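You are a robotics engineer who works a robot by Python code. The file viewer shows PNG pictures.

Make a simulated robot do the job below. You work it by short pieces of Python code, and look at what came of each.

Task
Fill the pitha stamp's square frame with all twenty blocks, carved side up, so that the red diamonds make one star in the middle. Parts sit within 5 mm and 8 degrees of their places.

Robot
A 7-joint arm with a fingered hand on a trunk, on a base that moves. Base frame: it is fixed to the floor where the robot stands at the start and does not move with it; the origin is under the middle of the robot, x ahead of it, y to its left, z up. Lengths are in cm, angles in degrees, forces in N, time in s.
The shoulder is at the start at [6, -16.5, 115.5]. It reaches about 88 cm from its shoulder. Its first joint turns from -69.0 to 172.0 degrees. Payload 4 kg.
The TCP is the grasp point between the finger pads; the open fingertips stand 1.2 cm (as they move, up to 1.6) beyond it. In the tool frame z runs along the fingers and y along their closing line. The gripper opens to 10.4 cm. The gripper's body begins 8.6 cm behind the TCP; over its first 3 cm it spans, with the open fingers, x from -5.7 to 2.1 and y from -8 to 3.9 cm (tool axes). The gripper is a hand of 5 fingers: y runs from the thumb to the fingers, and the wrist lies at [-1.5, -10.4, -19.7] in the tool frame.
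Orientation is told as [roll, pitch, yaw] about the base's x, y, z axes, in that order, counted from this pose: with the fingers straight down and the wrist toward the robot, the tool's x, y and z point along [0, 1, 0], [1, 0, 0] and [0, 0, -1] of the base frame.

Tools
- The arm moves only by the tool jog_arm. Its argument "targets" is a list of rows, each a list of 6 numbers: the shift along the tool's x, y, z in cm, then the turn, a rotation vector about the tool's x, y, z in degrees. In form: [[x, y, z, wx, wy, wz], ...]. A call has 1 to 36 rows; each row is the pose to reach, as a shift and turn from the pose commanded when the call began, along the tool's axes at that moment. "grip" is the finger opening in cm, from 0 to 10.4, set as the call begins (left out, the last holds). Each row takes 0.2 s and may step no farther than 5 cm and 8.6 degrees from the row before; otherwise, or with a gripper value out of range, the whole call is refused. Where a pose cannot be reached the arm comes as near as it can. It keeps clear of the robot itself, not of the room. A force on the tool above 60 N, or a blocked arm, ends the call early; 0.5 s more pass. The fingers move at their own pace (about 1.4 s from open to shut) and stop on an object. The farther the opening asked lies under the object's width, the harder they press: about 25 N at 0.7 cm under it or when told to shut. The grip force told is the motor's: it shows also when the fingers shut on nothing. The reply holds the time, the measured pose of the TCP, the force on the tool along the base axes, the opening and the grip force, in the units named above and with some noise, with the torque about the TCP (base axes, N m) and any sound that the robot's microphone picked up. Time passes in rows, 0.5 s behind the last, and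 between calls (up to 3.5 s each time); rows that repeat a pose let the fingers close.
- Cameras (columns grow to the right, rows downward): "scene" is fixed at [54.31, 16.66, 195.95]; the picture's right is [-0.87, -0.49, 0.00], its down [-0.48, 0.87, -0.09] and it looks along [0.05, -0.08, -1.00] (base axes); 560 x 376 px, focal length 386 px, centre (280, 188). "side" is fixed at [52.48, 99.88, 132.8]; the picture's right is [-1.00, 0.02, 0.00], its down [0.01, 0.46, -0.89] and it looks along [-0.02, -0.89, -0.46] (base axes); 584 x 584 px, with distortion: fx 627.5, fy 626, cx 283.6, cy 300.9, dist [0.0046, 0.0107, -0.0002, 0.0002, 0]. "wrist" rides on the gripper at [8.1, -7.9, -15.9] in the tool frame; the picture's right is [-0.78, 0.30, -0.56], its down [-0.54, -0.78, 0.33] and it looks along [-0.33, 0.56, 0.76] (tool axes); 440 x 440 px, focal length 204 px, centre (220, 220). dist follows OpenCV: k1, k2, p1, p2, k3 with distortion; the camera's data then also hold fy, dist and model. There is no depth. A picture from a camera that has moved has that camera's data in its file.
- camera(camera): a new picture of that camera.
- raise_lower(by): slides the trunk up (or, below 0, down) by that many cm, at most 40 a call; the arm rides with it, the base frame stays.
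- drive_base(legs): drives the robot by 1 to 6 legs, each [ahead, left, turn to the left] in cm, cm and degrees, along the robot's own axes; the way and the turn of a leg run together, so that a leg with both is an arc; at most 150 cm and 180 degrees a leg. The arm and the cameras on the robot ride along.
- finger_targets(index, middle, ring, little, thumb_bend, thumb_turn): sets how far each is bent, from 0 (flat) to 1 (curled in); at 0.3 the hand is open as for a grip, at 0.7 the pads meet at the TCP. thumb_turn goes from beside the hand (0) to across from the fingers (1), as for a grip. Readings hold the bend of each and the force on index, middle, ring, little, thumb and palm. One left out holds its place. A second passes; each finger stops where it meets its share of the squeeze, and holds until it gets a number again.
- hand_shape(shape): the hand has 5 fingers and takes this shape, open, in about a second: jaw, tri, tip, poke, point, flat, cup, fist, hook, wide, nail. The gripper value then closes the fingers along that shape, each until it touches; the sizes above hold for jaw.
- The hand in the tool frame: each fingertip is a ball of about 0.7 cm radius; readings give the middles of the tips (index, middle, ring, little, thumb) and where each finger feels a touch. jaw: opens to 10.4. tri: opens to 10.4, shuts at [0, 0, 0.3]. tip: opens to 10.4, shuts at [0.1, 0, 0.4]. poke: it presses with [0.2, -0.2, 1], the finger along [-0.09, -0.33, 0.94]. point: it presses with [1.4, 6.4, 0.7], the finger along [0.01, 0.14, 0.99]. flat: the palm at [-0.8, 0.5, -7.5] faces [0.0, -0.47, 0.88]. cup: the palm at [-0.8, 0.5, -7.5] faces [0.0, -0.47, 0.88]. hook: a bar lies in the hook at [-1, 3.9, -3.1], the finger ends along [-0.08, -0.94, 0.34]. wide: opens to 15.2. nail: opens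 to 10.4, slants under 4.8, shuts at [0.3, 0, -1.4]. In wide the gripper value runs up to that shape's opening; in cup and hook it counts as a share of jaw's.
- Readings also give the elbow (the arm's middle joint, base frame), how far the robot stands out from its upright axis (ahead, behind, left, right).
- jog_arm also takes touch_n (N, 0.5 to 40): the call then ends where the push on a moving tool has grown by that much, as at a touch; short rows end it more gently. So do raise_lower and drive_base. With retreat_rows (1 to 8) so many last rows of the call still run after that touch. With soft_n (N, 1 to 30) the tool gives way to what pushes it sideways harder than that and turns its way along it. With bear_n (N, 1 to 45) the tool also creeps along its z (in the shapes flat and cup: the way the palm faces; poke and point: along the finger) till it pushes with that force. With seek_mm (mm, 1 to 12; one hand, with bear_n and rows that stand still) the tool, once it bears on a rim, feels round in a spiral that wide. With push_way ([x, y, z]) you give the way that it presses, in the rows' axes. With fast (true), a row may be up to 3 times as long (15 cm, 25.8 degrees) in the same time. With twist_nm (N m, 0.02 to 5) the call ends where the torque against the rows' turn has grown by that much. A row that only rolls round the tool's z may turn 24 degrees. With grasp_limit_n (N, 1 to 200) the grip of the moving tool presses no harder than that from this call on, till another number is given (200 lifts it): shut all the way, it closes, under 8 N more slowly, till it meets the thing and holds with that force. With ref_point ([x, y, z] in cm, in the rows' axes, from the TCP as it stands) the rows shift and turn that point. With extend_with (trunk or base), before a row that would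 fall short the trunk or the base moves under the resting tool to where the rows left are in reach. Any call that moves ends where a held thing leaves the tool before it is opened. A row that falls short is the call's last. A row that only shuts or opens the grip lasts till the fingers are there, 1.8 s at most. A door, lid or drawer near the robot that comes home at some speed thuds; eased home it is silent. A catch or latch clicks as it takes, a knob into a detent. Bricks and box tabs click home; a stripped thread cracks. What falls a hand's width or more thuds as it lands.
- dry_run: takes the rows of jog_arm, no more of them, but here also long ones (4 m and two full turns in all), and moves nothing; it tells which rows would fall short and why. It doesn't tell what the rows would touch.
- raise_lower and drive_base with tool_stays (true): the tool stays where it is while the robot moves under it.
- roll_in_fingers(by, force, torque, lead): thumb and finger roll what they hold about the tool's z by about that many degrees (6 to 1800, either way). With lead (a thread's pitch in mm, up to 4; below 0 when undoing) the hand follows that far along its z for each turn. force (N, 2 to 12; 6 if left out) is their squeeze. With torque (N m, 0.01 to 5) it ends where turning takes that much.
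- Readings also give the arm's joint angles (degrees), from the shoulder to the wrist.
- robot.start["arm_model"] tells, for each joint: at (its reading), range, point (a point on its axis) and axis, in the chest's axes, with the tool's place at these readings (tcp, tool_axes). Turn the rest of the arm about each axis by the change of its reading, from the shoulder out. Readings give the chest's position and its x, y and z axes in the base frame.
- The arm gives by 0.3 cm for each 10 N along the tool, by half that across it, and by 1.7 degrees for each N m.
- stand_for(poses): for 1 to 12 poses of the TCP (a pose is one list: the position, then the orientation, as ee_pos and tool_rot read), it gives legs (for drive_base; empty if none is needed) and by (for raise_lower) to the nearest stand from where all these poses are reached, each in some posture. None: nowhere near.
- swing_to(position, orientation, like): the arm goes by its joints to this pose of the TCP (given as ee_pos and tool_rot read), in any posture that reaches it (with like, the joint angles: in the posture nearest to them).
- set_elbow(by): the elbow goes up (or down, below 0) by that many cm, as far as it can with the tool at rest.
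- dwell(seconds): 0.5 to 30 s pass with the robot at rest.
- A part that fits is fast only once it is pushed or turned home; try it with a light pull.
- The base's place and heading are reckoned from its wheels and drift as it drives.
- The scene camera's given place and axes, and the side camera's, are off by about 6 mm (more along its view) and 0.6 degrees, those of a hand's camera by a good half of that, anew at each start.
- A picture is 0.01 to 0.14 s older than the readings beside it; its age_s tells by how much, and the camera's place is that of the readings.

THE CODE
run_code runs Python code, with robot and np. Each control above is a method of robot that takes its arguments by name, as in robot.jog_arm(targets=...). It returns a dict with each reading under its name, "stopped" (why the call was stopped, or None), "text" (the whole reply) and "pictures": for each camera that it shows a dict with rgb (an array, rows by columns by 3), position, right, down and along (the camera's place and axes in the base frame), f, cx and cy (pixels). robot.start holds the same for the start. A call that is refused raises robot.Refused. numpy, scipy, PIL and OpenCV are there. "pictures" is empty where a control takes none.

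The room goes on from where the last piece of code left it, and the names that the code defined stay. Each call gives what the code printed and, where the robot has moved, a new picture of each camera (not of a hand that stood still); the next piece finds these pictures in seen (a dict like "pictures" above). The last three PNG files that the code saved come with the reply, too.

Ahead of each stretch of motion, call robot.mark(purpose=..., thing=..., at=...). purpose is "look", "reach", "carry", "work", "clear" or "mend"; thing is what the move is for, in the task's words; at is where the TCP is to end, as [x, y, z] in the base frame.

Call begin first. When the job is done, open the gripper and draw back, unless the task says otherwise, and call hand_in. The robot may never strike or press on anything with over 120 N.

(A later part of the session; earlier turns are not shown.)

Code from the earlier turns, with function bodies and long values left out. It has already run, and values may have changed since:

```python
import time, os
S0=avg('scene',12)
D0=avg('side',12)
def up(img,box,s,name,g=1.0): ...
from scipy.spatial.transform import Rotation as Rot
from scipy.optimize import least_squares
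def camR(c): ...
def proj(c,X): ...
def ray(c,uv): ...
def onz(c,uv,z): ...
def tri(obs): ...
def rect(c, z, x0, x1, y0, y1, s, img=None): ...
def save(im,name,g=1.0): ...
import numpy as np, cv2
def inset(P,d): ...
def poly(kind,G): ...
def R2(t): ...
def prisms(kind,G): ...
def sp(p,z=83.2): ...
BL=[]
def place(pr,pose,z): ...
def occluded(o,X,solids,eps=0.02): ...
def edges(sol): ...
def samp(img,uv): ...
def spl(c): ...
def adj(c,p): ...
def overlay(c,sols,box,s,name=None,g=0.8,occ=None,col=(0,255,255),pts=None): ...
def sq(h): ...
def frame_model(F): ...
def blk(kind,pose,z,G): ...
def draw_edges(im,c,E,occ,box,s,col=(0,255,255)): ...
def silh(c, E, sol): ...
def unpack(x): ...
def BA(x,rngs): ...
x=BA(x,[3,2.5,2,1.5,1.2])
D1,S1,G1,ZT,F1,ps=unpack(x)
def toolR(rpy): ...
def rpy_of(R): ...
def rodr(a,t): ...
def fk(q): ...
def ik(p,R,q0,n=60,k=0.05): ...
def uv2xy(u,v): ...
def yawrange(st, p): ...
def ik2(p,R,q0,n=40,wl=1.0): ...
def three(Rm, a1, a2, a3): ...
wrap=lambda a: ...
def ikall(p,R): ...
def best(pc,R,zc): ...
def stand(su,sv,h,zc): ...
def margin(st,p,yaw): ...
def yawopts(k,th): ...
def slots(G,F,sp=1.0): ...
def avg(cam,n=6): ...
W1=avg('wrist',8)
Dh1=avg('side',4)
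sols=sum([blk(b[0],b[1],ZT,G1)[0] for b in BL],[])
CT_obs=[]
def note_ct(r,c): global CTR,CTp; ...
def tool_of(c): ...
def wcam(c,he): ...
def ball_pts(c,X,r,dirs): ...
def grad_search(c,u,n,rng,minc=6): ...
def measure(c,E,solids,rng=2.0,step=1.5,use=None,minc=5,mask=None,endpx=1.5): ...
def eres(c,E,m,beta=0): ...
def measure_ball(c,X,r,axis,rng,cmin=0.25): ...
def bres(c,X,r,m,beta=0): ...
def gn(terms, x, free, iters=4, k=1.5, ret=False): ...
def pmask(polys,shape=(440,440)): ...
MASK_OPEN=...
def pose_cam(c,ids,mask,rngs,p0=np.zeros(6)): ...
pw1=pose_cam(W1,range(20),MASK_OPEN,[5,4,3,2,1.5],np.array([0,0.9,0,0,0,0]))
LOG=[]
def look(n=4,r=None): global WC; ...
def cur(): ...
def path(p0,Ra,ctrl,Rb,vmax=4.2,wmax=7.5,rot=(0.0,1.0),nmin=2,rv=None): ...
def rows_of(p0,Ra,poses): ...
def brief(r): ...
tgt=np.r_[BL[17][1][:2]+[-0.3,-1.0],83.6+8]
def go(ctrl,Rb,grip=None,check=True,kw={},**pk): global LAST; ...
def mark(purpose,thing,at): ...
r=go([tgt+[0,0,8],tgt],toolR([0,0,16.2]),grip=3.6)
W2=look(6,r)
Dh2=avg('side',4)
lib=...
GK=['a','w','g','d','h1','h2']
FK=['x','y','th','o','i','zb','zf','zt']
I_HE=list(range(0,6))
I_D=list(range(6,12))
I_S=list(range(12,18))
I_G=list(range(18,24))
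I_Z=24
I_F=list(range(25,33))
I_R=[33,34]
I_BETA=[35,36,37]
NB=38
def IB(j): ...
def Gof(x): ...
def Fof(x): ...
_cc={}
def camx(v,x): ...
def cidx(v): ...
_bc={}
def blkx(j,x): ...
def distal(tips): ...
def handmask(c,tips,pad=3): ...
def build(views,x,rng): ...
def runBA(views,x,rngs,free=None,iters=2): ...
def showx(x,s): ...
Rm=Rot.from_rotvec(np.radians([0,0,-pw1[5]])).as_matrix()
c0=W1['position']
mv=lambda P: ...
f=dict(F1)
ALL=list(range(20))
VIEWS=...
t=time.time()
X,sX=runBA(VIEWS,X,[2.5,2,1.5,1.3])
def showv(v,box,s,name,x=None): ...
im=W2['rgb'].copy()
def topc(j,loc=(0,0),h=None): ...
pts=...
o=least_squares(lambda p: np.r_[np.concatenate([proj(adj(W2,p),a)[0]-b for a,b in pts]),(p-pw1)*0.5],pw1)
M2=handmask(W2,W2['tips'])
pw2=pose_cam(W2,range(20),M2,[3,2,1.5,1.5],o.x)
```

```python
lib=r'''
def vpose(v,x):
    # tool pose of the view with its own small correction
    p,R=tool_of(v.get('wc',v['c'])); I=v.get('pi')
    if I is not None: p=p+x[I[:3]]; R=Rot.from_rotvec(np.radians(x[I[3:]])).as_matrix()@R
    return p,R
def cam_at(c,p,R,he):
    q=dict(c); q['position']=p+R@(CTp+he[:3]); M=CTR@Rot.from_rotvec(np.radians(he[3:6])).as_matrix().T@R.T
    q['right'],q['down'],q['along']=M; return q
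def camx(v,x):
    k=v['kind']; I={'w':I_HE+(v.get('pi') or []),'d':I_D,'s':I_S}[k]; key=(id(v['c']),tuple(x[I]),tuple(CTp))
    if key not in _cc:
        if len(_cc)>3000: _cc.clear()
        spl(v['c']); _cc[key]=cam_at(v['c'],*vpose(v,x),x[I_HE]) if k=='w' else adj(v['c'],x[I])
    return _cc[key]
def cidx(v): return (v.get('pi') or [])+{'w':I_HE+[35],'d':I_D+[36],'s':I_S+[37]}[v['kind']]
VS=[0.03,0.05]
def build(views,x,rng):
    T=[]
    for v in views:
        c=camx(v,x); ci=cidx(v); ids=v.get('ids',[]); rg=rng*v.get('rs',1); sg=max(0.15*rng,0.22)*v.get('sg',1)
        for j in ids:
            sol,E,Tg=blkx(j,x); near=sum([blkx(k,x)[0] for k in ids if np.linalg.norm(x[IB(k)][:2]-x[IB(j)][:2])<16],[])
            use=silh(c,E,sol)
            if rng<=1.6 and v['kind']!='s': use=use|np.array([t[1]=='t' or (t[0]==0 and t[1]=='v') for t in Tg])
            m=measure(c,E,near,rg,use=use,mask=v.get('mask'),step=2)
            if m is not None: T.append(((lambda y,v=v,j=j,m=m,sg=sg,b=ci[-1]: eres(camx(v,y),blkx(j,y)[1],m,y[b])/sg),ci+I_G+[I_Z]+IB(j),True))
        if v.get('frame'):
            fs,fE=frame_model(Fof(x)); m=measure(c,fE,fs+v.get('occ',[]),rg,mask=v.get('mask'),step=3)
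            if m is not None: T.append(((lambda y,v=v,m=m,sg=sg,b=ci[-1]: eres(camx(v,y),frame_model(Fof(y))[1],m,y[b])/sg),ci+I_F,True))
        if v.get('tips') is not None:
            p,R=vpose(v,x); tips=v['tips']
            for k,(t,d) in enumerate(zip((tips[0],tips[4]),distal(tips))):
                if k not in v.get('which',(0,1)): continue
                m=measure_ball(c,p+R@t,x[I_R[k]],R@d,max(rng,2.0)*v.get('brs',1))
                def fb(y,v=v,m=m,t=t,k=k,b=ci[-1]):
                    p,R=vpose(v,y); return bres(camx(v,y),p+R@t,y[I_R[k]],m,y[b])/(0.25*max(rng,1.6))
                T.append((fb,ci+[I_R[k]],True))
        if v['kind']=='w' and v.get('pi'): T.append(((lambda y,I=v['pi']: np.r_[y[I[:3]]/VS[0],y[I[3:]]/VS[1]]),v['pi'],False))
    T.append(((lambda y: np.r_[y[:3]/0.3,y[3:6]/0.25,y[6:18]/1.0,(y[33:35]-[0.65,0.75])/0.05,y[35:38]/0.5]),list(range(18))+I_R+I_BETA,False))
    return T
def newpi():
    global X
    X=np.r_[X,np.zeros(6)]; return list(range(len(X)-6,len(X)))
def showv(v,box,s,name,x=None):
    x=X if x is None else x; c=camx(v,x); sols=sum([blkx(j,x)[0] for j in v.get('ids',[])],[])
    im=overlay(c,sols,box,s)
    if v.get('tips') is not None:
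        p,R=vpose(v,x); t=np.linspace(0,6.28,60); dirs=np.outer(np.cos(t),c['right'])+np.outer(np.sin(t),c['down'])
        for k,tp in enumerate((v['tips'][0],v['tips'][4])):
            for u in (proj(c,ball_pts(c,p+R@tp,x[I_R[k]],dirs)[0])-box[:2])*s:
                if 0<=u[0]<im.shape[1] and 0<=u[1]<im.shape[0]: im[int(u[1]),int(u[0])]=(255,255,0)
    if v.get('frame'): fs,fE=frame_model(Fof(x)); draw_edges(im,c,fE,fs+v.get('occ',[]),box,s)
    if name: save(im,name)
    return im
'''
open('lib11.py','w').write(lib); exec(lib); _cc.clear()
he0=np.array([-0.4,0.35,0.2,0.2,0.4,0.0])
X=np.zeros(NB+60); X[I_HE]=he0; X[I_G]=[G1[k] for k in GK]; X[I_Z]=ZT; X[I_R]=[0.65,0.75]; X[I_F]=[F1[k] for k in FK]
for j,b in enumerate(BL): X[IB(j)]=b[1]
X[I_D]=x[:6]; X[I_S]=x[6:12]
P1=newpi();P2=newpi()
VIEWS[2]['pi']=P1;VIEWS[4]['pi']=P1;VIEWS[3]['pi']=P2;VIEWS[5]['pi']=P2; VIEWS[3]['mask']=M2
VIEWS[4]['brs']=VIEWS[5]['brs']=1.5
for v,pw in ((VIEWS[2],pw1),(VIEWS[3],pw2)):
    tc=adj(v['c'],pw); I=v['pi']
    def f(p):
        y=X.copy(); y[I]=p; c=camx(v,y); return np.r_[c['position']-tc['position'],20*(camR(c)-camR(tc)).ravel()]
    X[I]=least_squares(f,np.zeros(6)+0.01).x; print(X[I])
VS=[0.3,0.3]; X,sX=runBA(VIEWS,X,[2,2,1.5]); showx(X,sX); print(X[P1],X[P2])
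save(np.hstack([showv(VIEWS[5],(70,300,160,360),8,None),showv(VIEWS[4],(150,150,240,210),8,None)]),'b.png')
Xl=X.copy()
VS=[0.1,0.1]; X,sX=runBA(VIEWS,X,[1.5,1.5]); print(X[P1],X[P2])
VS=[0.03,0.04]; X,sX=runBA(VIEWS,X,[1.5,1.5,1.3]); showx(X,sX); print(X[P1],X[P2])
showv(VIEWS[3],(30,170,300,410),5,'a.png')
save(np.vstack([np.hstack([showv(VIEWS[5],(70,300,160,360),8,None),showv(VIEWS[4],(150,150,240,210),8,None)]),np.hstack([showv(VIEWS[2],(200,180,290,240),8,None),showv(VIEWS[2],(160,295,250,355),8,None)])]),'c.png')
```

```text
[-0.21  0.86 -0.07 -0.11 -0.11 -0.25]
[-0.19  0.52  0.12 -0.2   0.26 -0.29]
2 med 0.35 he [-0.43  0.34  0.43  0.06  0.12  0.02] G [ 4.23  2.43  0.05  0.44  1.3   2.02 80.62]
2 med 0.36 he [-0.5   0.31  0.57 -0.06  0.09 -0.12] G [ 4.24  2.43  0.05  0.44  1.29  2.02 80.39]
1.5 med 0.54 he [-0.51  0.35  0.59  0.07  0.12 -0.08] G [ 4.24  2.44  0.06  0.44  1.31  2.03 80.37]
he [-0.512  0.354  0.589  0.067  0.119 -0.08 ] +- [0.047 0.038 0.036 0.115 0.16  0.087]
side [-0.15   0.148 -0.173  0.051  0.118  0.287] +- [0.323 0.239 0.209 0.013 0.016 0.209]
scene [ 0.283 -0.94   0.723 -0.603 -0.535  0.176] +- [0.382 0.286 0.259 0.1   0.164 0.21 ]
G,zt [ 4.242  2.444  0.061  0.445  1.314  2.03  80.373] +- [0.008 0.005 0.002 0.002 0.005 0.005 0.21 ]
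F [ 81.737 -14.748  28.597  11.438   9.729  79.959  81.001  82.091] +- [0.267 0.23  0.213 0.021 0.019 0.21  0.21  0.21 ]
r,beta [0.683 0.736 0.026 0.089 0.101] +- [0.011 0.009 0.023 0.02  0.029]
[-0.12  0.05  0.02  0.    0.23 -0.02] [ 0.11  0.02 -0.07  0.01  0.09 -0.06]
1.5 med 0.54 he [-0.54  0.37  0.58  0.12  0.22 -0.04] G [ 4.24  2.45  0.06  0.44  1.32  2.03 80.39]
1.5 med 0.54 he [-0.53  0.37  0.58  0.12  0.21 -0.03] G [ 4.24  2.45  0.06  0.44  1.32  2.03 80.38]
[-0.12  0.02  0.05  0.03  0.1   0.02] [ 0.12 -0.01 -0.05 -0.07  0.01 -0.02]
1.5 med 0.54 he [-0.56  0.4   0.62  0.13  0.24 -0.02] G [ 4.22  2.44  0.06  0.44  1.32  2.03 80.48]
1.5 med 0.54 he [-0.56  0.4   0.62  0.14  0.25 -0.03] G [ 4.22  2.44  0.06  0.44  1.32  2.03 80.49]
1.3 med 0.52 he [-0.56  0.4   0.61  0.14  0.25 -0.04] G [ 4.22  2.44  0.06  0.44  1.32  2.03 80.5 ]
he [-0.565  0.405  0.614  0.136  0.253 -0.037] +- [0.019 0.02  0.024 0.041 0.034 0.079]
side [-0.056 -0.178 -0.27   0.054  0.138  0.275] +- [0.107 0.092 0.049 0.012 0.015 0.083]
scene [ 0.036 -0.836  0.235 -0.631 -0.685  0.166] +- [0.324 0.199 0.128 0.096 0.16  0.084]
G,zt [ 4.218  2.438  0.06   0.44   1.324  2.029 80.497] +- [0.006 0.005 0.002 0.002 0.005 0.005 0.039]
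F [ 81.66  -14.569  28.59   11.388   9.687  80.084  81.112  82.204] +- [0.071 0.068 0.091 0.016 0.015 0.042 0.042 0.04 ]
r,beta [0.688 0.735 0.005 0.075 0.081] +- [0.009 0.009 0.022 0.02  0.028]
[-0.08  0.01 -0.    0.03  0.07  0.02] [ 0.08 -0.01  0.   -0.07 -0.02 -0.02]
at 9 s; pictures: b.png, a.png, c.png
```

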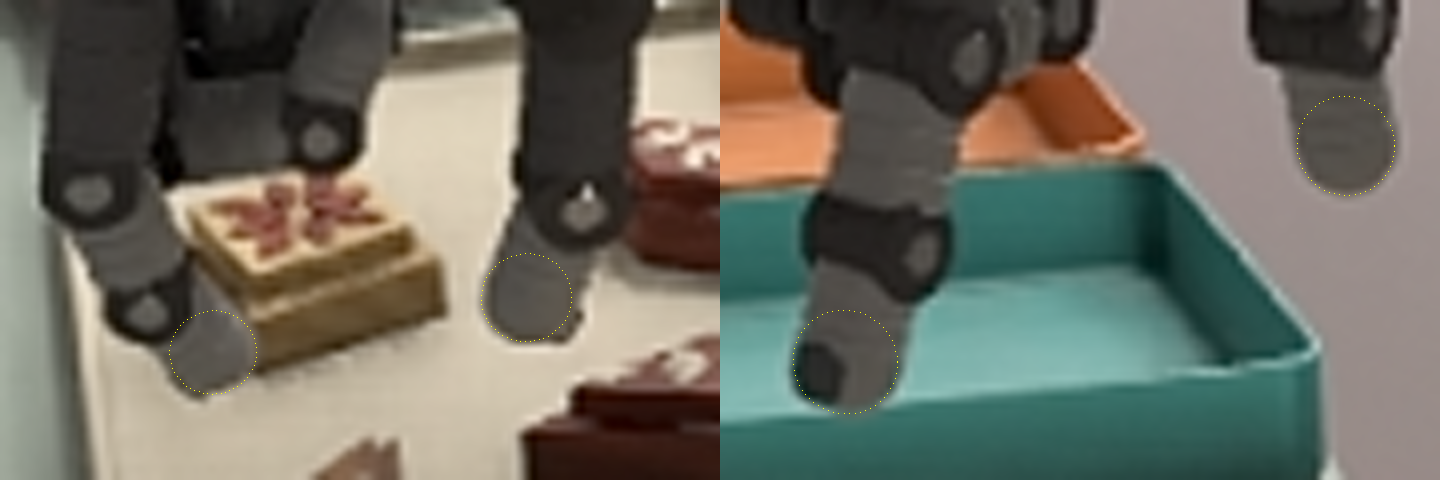

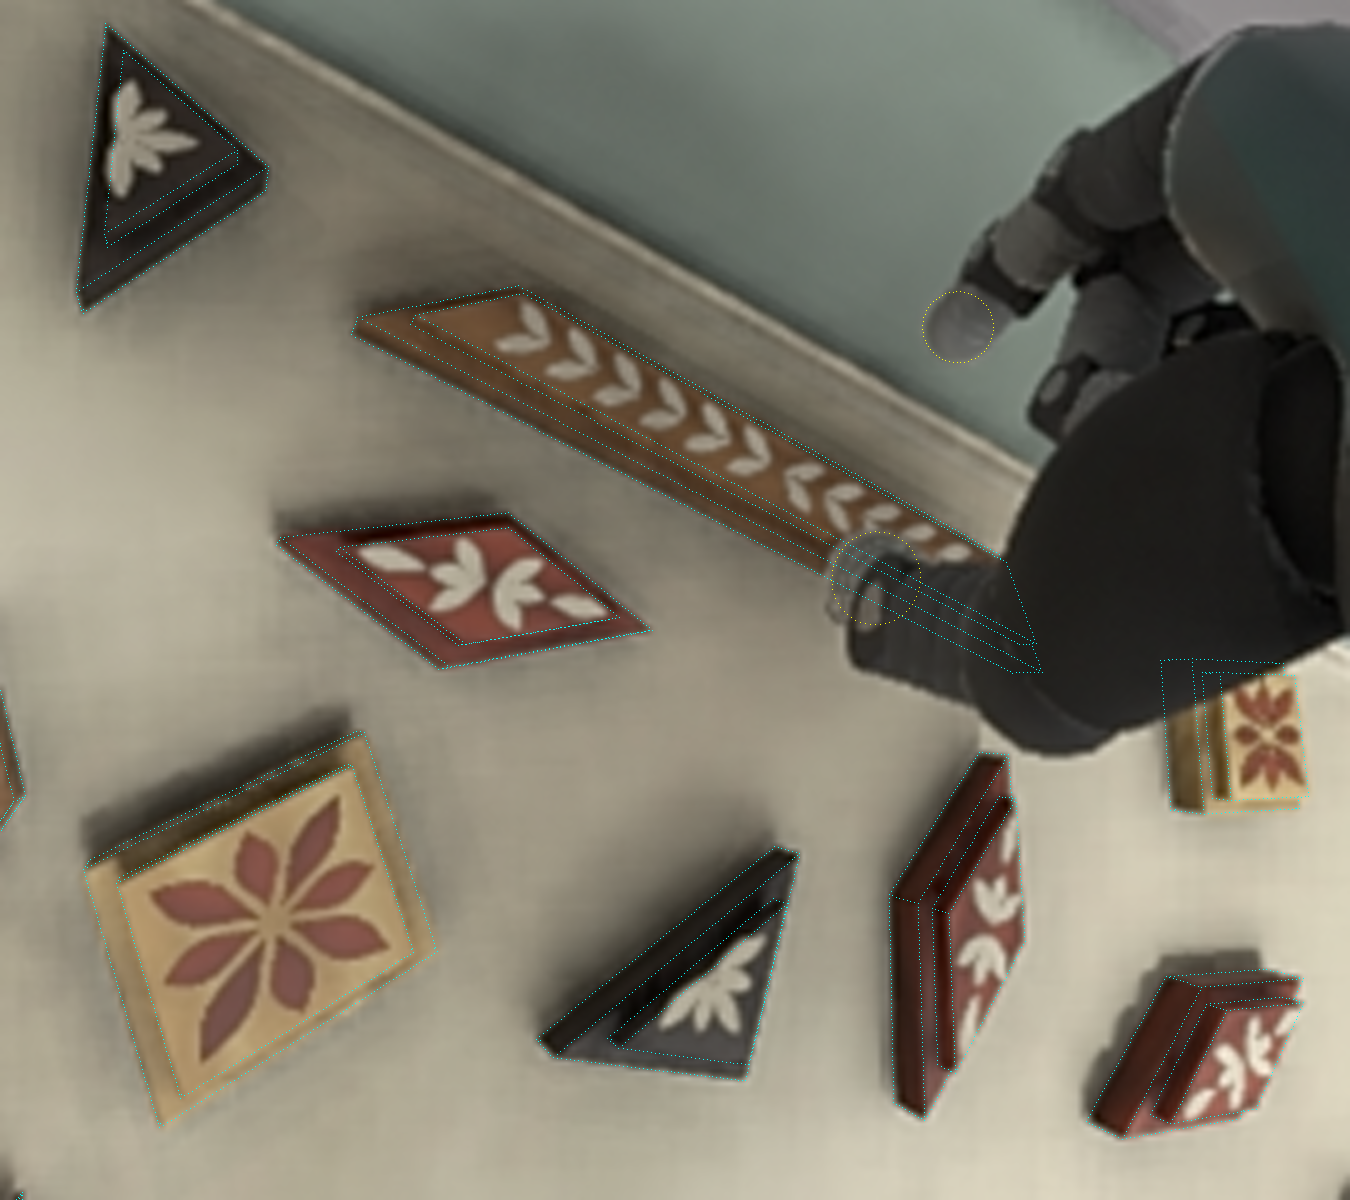

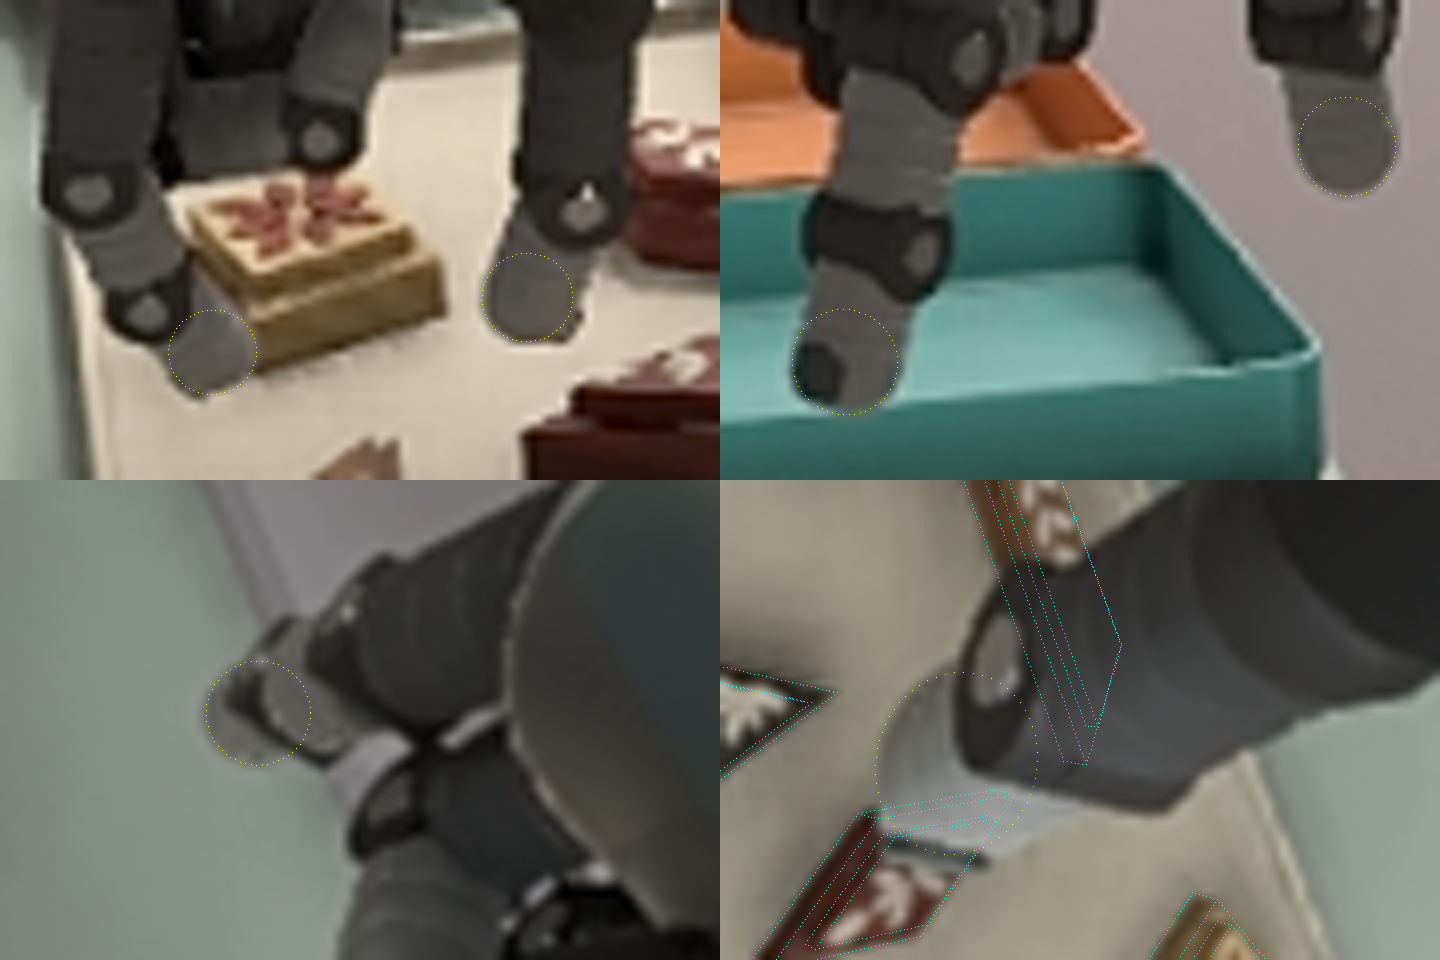

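```python
lib=r'''
def note_ct(r,c):
    R=toolR(r['tool_rot']); CT_obs.append((R.T@(c['position']-np.array(r['ee_pos'])),camR(c)@R))
CORR=np.zeros(6)
def cur():
    p,R=tool_of(robot.camera(camera='wrist')['pictures']['wrist'])
    return p+CORR[:3],Rot.from_rotvec(np.radians(CORR[3:])).as_matrix()@R
def locate(ids,frame=False,n=4,r=None,rngs=(3,2,1.5,1.3),tips=True,mask=None,occ=[],keep=True,c=None):
    global X,CORR
    r=LAST if r is None else r
    c=look(n,r) if c is None else c
    m=handmask(c,c['tips'])
    if mask is not None: m=m|mask
    v=dict(kind='w',c=c,ids=list(ids),frame=frame,mask=m,pi=newpi(),occ=occ); X[v['pi']]=CORR
    for rng in rngs:
        T=build([v],X,rng); X,s,rr=gn(T,X,v['pi'],iters=2,ret=True)
    a=np.abs(np.concatenate(rr[:-2])); CORR=X[v['pi']].copy()
    print('locate',CORR,'+-',s,'med %.2f n %d'%(np.median(a),len(a)))
    if tips: v['tips']=c['tips']
    if keep: VIEWS.append(v)
    return v
def sideview(v,n=4,**k):
    c=avg('side',n); return dict(kind='d',c=c,wc=v['c'],tips=v['c']['tips'],pi=v['pi'],**k)
def boxat(c,P,h):
    u=proj(c,P)[0]; return (int(u[0]-h),int(u[1]-h*0.75),int(u[0]+h),int(u[1]+h*0.75))
'''
open('lib12.py','w').write(lib); exec(lib)
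VS=[0.15,0.15]; X,sX=runBA(VIEWS,X,[1.5,1.3]); CORR=X[P2].copy(); print(CORR)
TRAY=list(range(20))
b=X[IB(17)]; top=X[I_Z]+X[23]; print(b,top,cur()[0])
tg=np.r_[b[:2],top+0.47]; Rg=toolR([0,0,b[2]+90]); tg=tg-Rg@[0.03,-0.0,0]
mark('reach','border strip',tg)
r=go([tg+[0,0,2.5],tg],Rg,vmax=2.0)
v3=locate(TRAY); d3=sideview(v3); print(cur()[0]-tg,rpy_of(cur()[1]),b[2]+90)
showv(v3,(100,170,300,330),7,'a.png'); d3['ids']=[17]; showv(d3,boxat(camx(d3,X),tg,50),12,'b.png'); d3['ids']=[]
```

```text
1.5 med 0.53 he [-0.53  0.38  0.58  0.12  0.2  -0.05] G [ 4.24  2.45  0.06  0.44  1.33  2.03 80.4 ]
1.3 med 0.52 he [-0.53  0.37  0.58  0.11  0.2  -0.04] G [ 4.24  2.45  0.06  0.44  1.33  2.04 80.37]
[ 0.12 -0.   -0.06 -0.05  0.05 -0.03]
[ 73.95  28.15 -73.51] 82.40877044013197 [73.08 28.01 90.09]
7 rows
{'stopped': None, 'time': 10.3, 'ee_pos': [73.77, 28.07, 83.06], 'tool_rot': [0.1, 0.0, 16.5], 'contact_force': [0.5, -0.6, 0.8], 'finger_gap': 3.68, 'grip_force': 0.0, 'finger forces': [0.1, 0.0, 0.0, 0.0, 0.0, 0.1], 'joint angles': [-65.8, 132.5, 13.5, 105.2, 37.2, -44.9, 134.1], 'elbow': [65.04, 7.11, 130.38]}
tips [0.07, 2.49, 0.38] [-0.01, -2.59, 0.26] chest z 122.68
["joints allow a turn about the tool's z of: [20.0, -70.0]"]
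reached err [-0.19 -0.02 -0.06] [-0.02  0.22 -0.01]
locate [ 0.18  0.02 -0.11 -0.04 -0.03 -0.01] +- [0.   0.   0.   0.01 0.03 0.01] med 0.61 n 1454
[-0.14  0.   -0.1 ] [ 0.03  0.14 16.5 ] 16.48815989778707
at 10 s; pictures: scene, wrist, side, a.png, b.png
```

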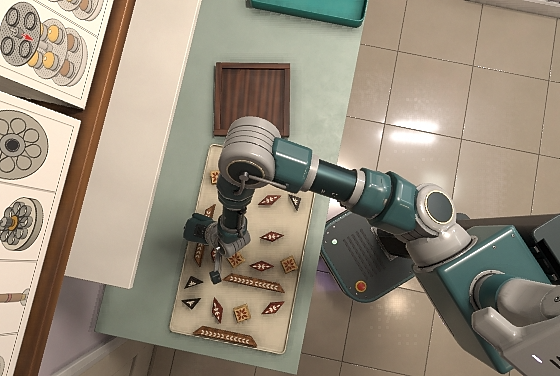

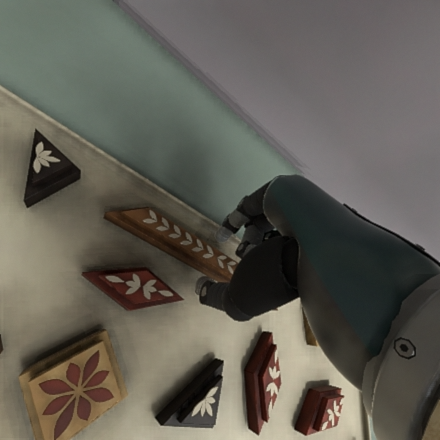

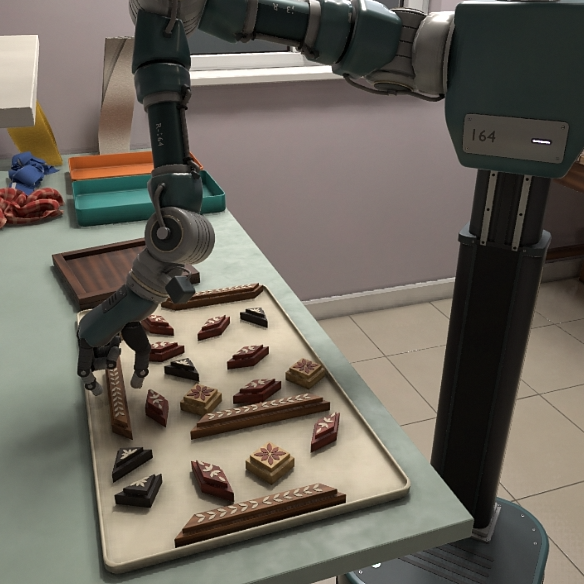

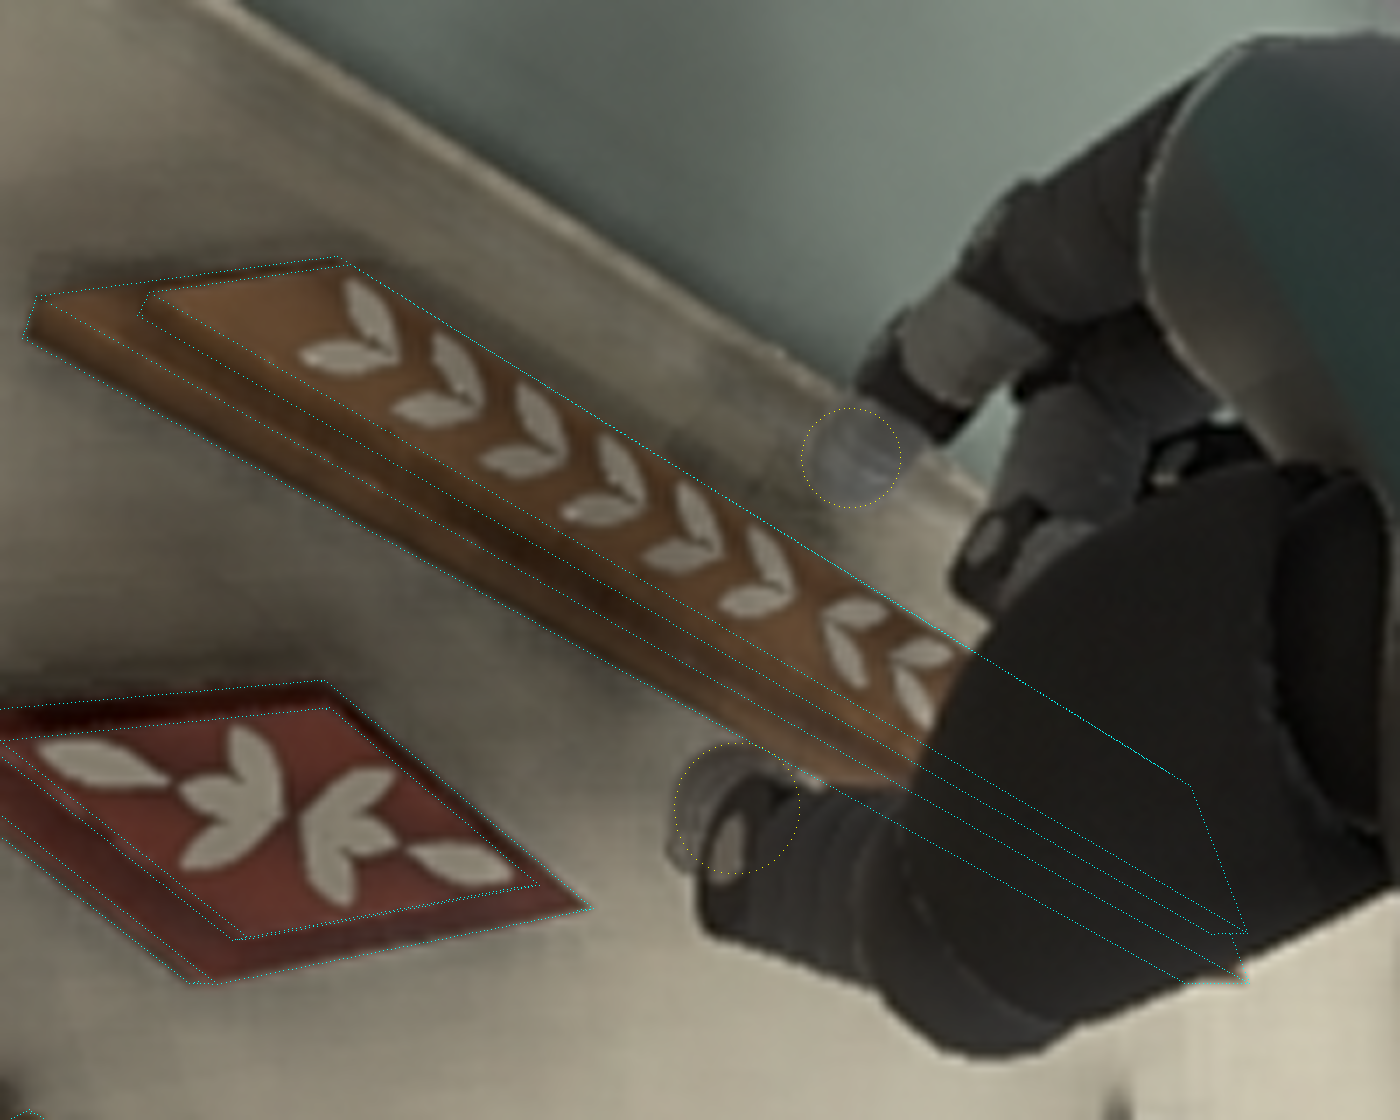

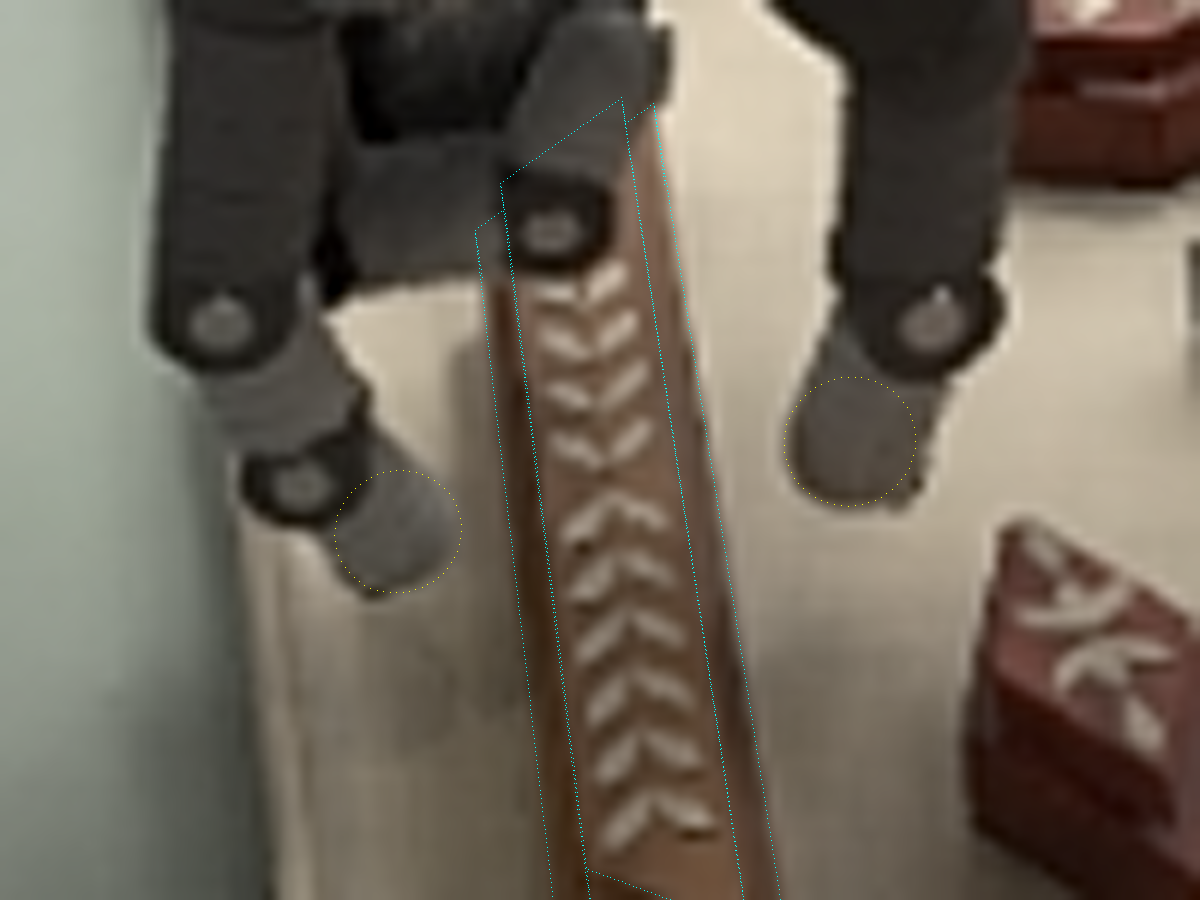

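```python
p0,Ra=cur(); rows=rows_of(p0,Ra,[(tg-[0,0,0.02],Rg)])
r=robot.jog_arm(targets=rows*5,grip=0.0,grasp_limit_n=8); LAST=r; print(r['text'])
v4=locate([j for j in TRAY if j!=17]); d4=sideview(v4); print(cur()[0]-tg,rpy_of(cur()[1]))
v4['ids']=TRAY; showv(v4,(100,170,300,330),7,'a.png'); v4['ids']=[j for j in TRAY if j!=17]
d4['ids']=[17]; showv(d4,boxat(camx(d4,X),tg,50),12,'b.png'); d4['ids']=[]
```

```text
time: 11.8
ee_pos: [73.78, 28.04, 83.03]
tool_rot: [0.1, 0.0, 16.5]
contact_force: [-0.2, -0.3, 1.0]
mean force: [-0.03, 0.0, 0.0]
ft_torque: [0.03, 0.01, 0.0]
finger_gap: 1.17
grip_force: 7.0
shape: tip
bend: [0.64, 0.93, 0.95, 0.96, 0.64, 1.0]
finger forces: [1.0, 0.0, 0.1, 0.0, 0.6, 0.1]
fingertips: [[0.0, 1.2, 0.4], [-0.87, -0.45, -4.79], [-2.49, -0.66, -5.52], [-3.65, -0.86, -6.23], [-0.01, -1.62, 0.34]]
touch: [[0.03, 0.71, 0.46], -, -, -, [0.0, -0.85, 0.27]]
joint angles: [-65.7, 132.5, 13.5, 105.1, 37.3, -44.8, 133.8]
elbow: [65.04, 7.11, 130.38]
joints allow a turn about the tool's z of: [20.0, -70.0]
trunk travel left (down, up): [-72.3, 18.7]
robot x, y, heading: [15.75, 3.82, 59.6]
stands out: [54.7, 24.0, 24.0, 49.5]
chest position: [16.17, 3.92, 122.68]
chest axes: [[0.5077, 0.8615, -0.0023], [-0.8615, 0.5077, 0.0033], [0.004, 0.0003, 1.0]]
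locate [ 0.04  0.04 -0.24 -0.05  0.02 -0.05] +- [0.   0.   0.   0.01 0.03 0.01] med 0.65 n 1195
[-0.04 -0.01 -0.03] [ 0.03  0.04 16.49]
at 12 s; pictures: scene, wrist, side, a.png, b.png
```

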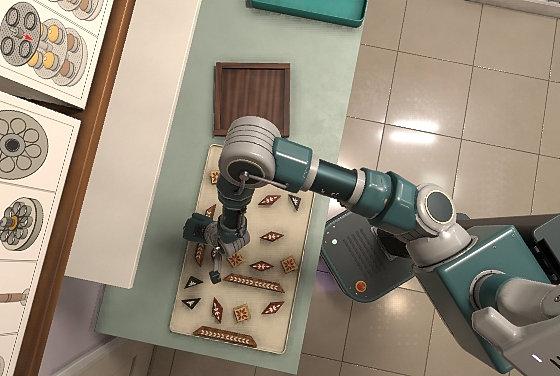

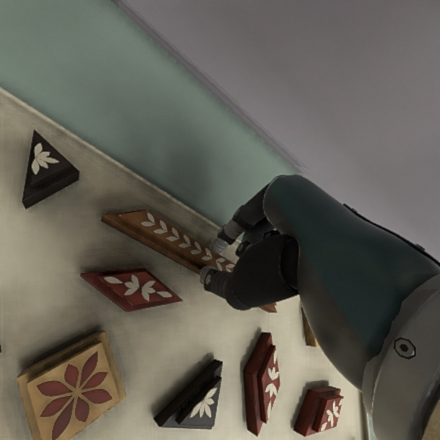

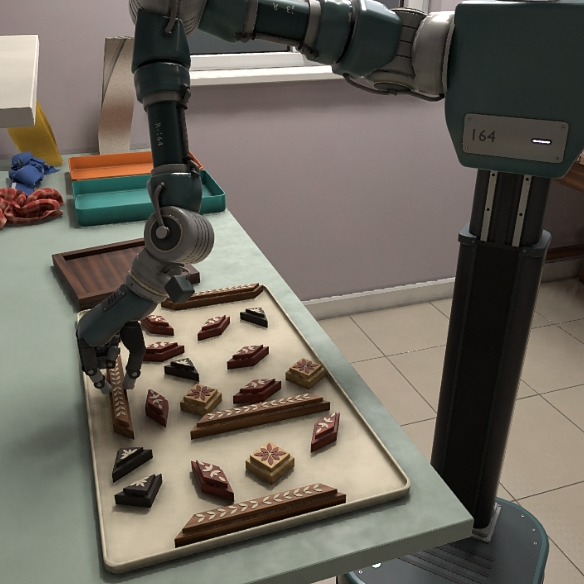

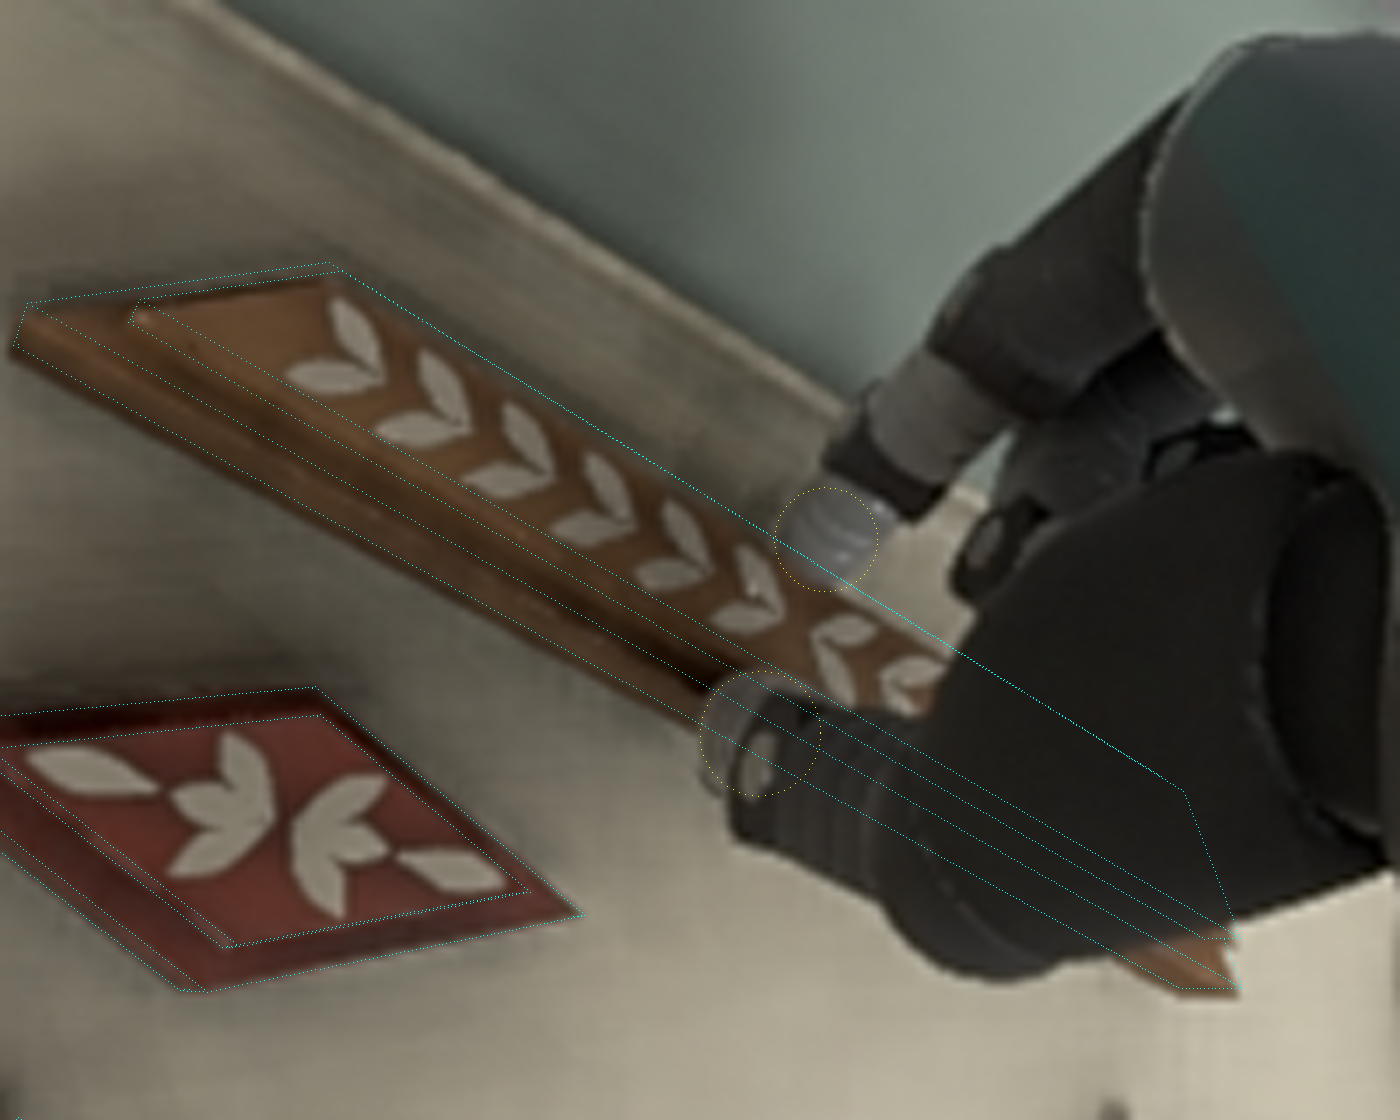

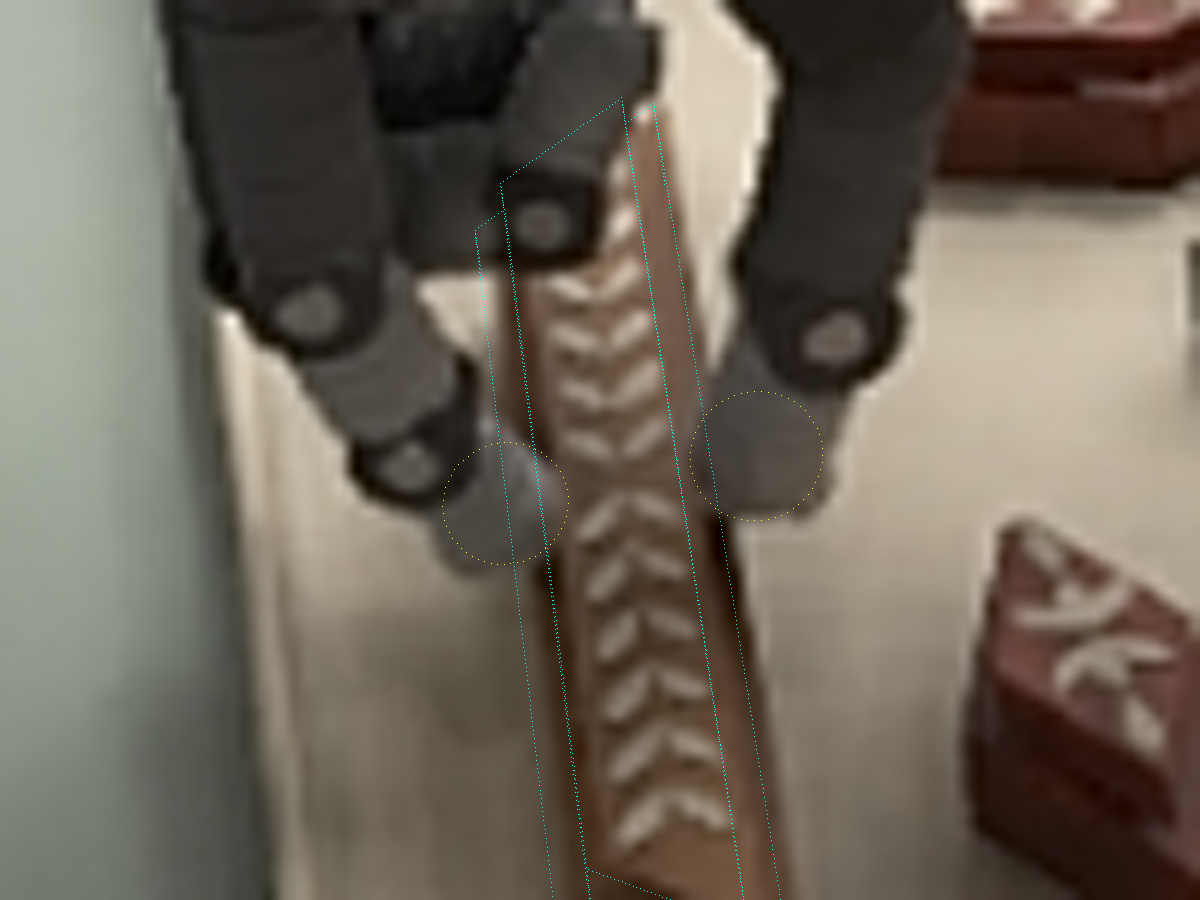

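```python
SL=slots(Gof(X),Fof(X)); print(SL['BS'])
mark('carry','border strip',np.r_[SL['BS'][:2],83.6])
p0,Ra=cur()
r=go([p0+[0,0,3.0]],Ra,vmax=1.5); print(r['touch'] if 'touch' in r else None)
v5=locate([j for j in TRAY if j!=17]); d5=sideview(v5)
showv(v5,(100,170,300,330),7,'a.png'); showv(d5,boxat(camx(d5,X),tg,80),8,'b.png')
```

```text
[ 74.31 -18.84 -61.41]
4 rows
{'stopped': None, 'time': 13.1, 'ee_pos': [73.81, 27.95, 86.04], 'tool_rot': [0.1, 0.0, 16.5], 'contact_force': [-0.1, -0.3, -0.5], 'finger_gap': 1.38, 'grip_force': 7.4, 'finger forces': [7.4, 0.1, 0.1, 0.0, 7.3, 0.0], 'joint angles': [-59.3, 131.7, 11.2, 108.1, 40.9, -45.2, 130.0], 'elbow': [65.01, 5.63, 132.57]}
tips [0.15, 1.25, 0.46] [0.02, -1.4, 0.25] chest z 122.68
['touch: [[0.1, 0.72, 0.38], -, -, -, [0.07, -0.83, 0.38]]', "joints allow a turn about the tool's z of: [50.0, -110.0]"]
reached err [-0.04  0.01  0.  ] [-0.07  0.07  0.08]
[[0.1, 0.72, 0.38], None, None, None, [0.07, -0.83, 0.38]]
locate [ 0.1  -0.03 -0.21  0.03  0.04 -0.12] +- [0.   0.   0.   0.01 0.03 0.01] med 0.68 n 1159
at 13 s; pictures: scene, wrist, side, a.png, b.png
```

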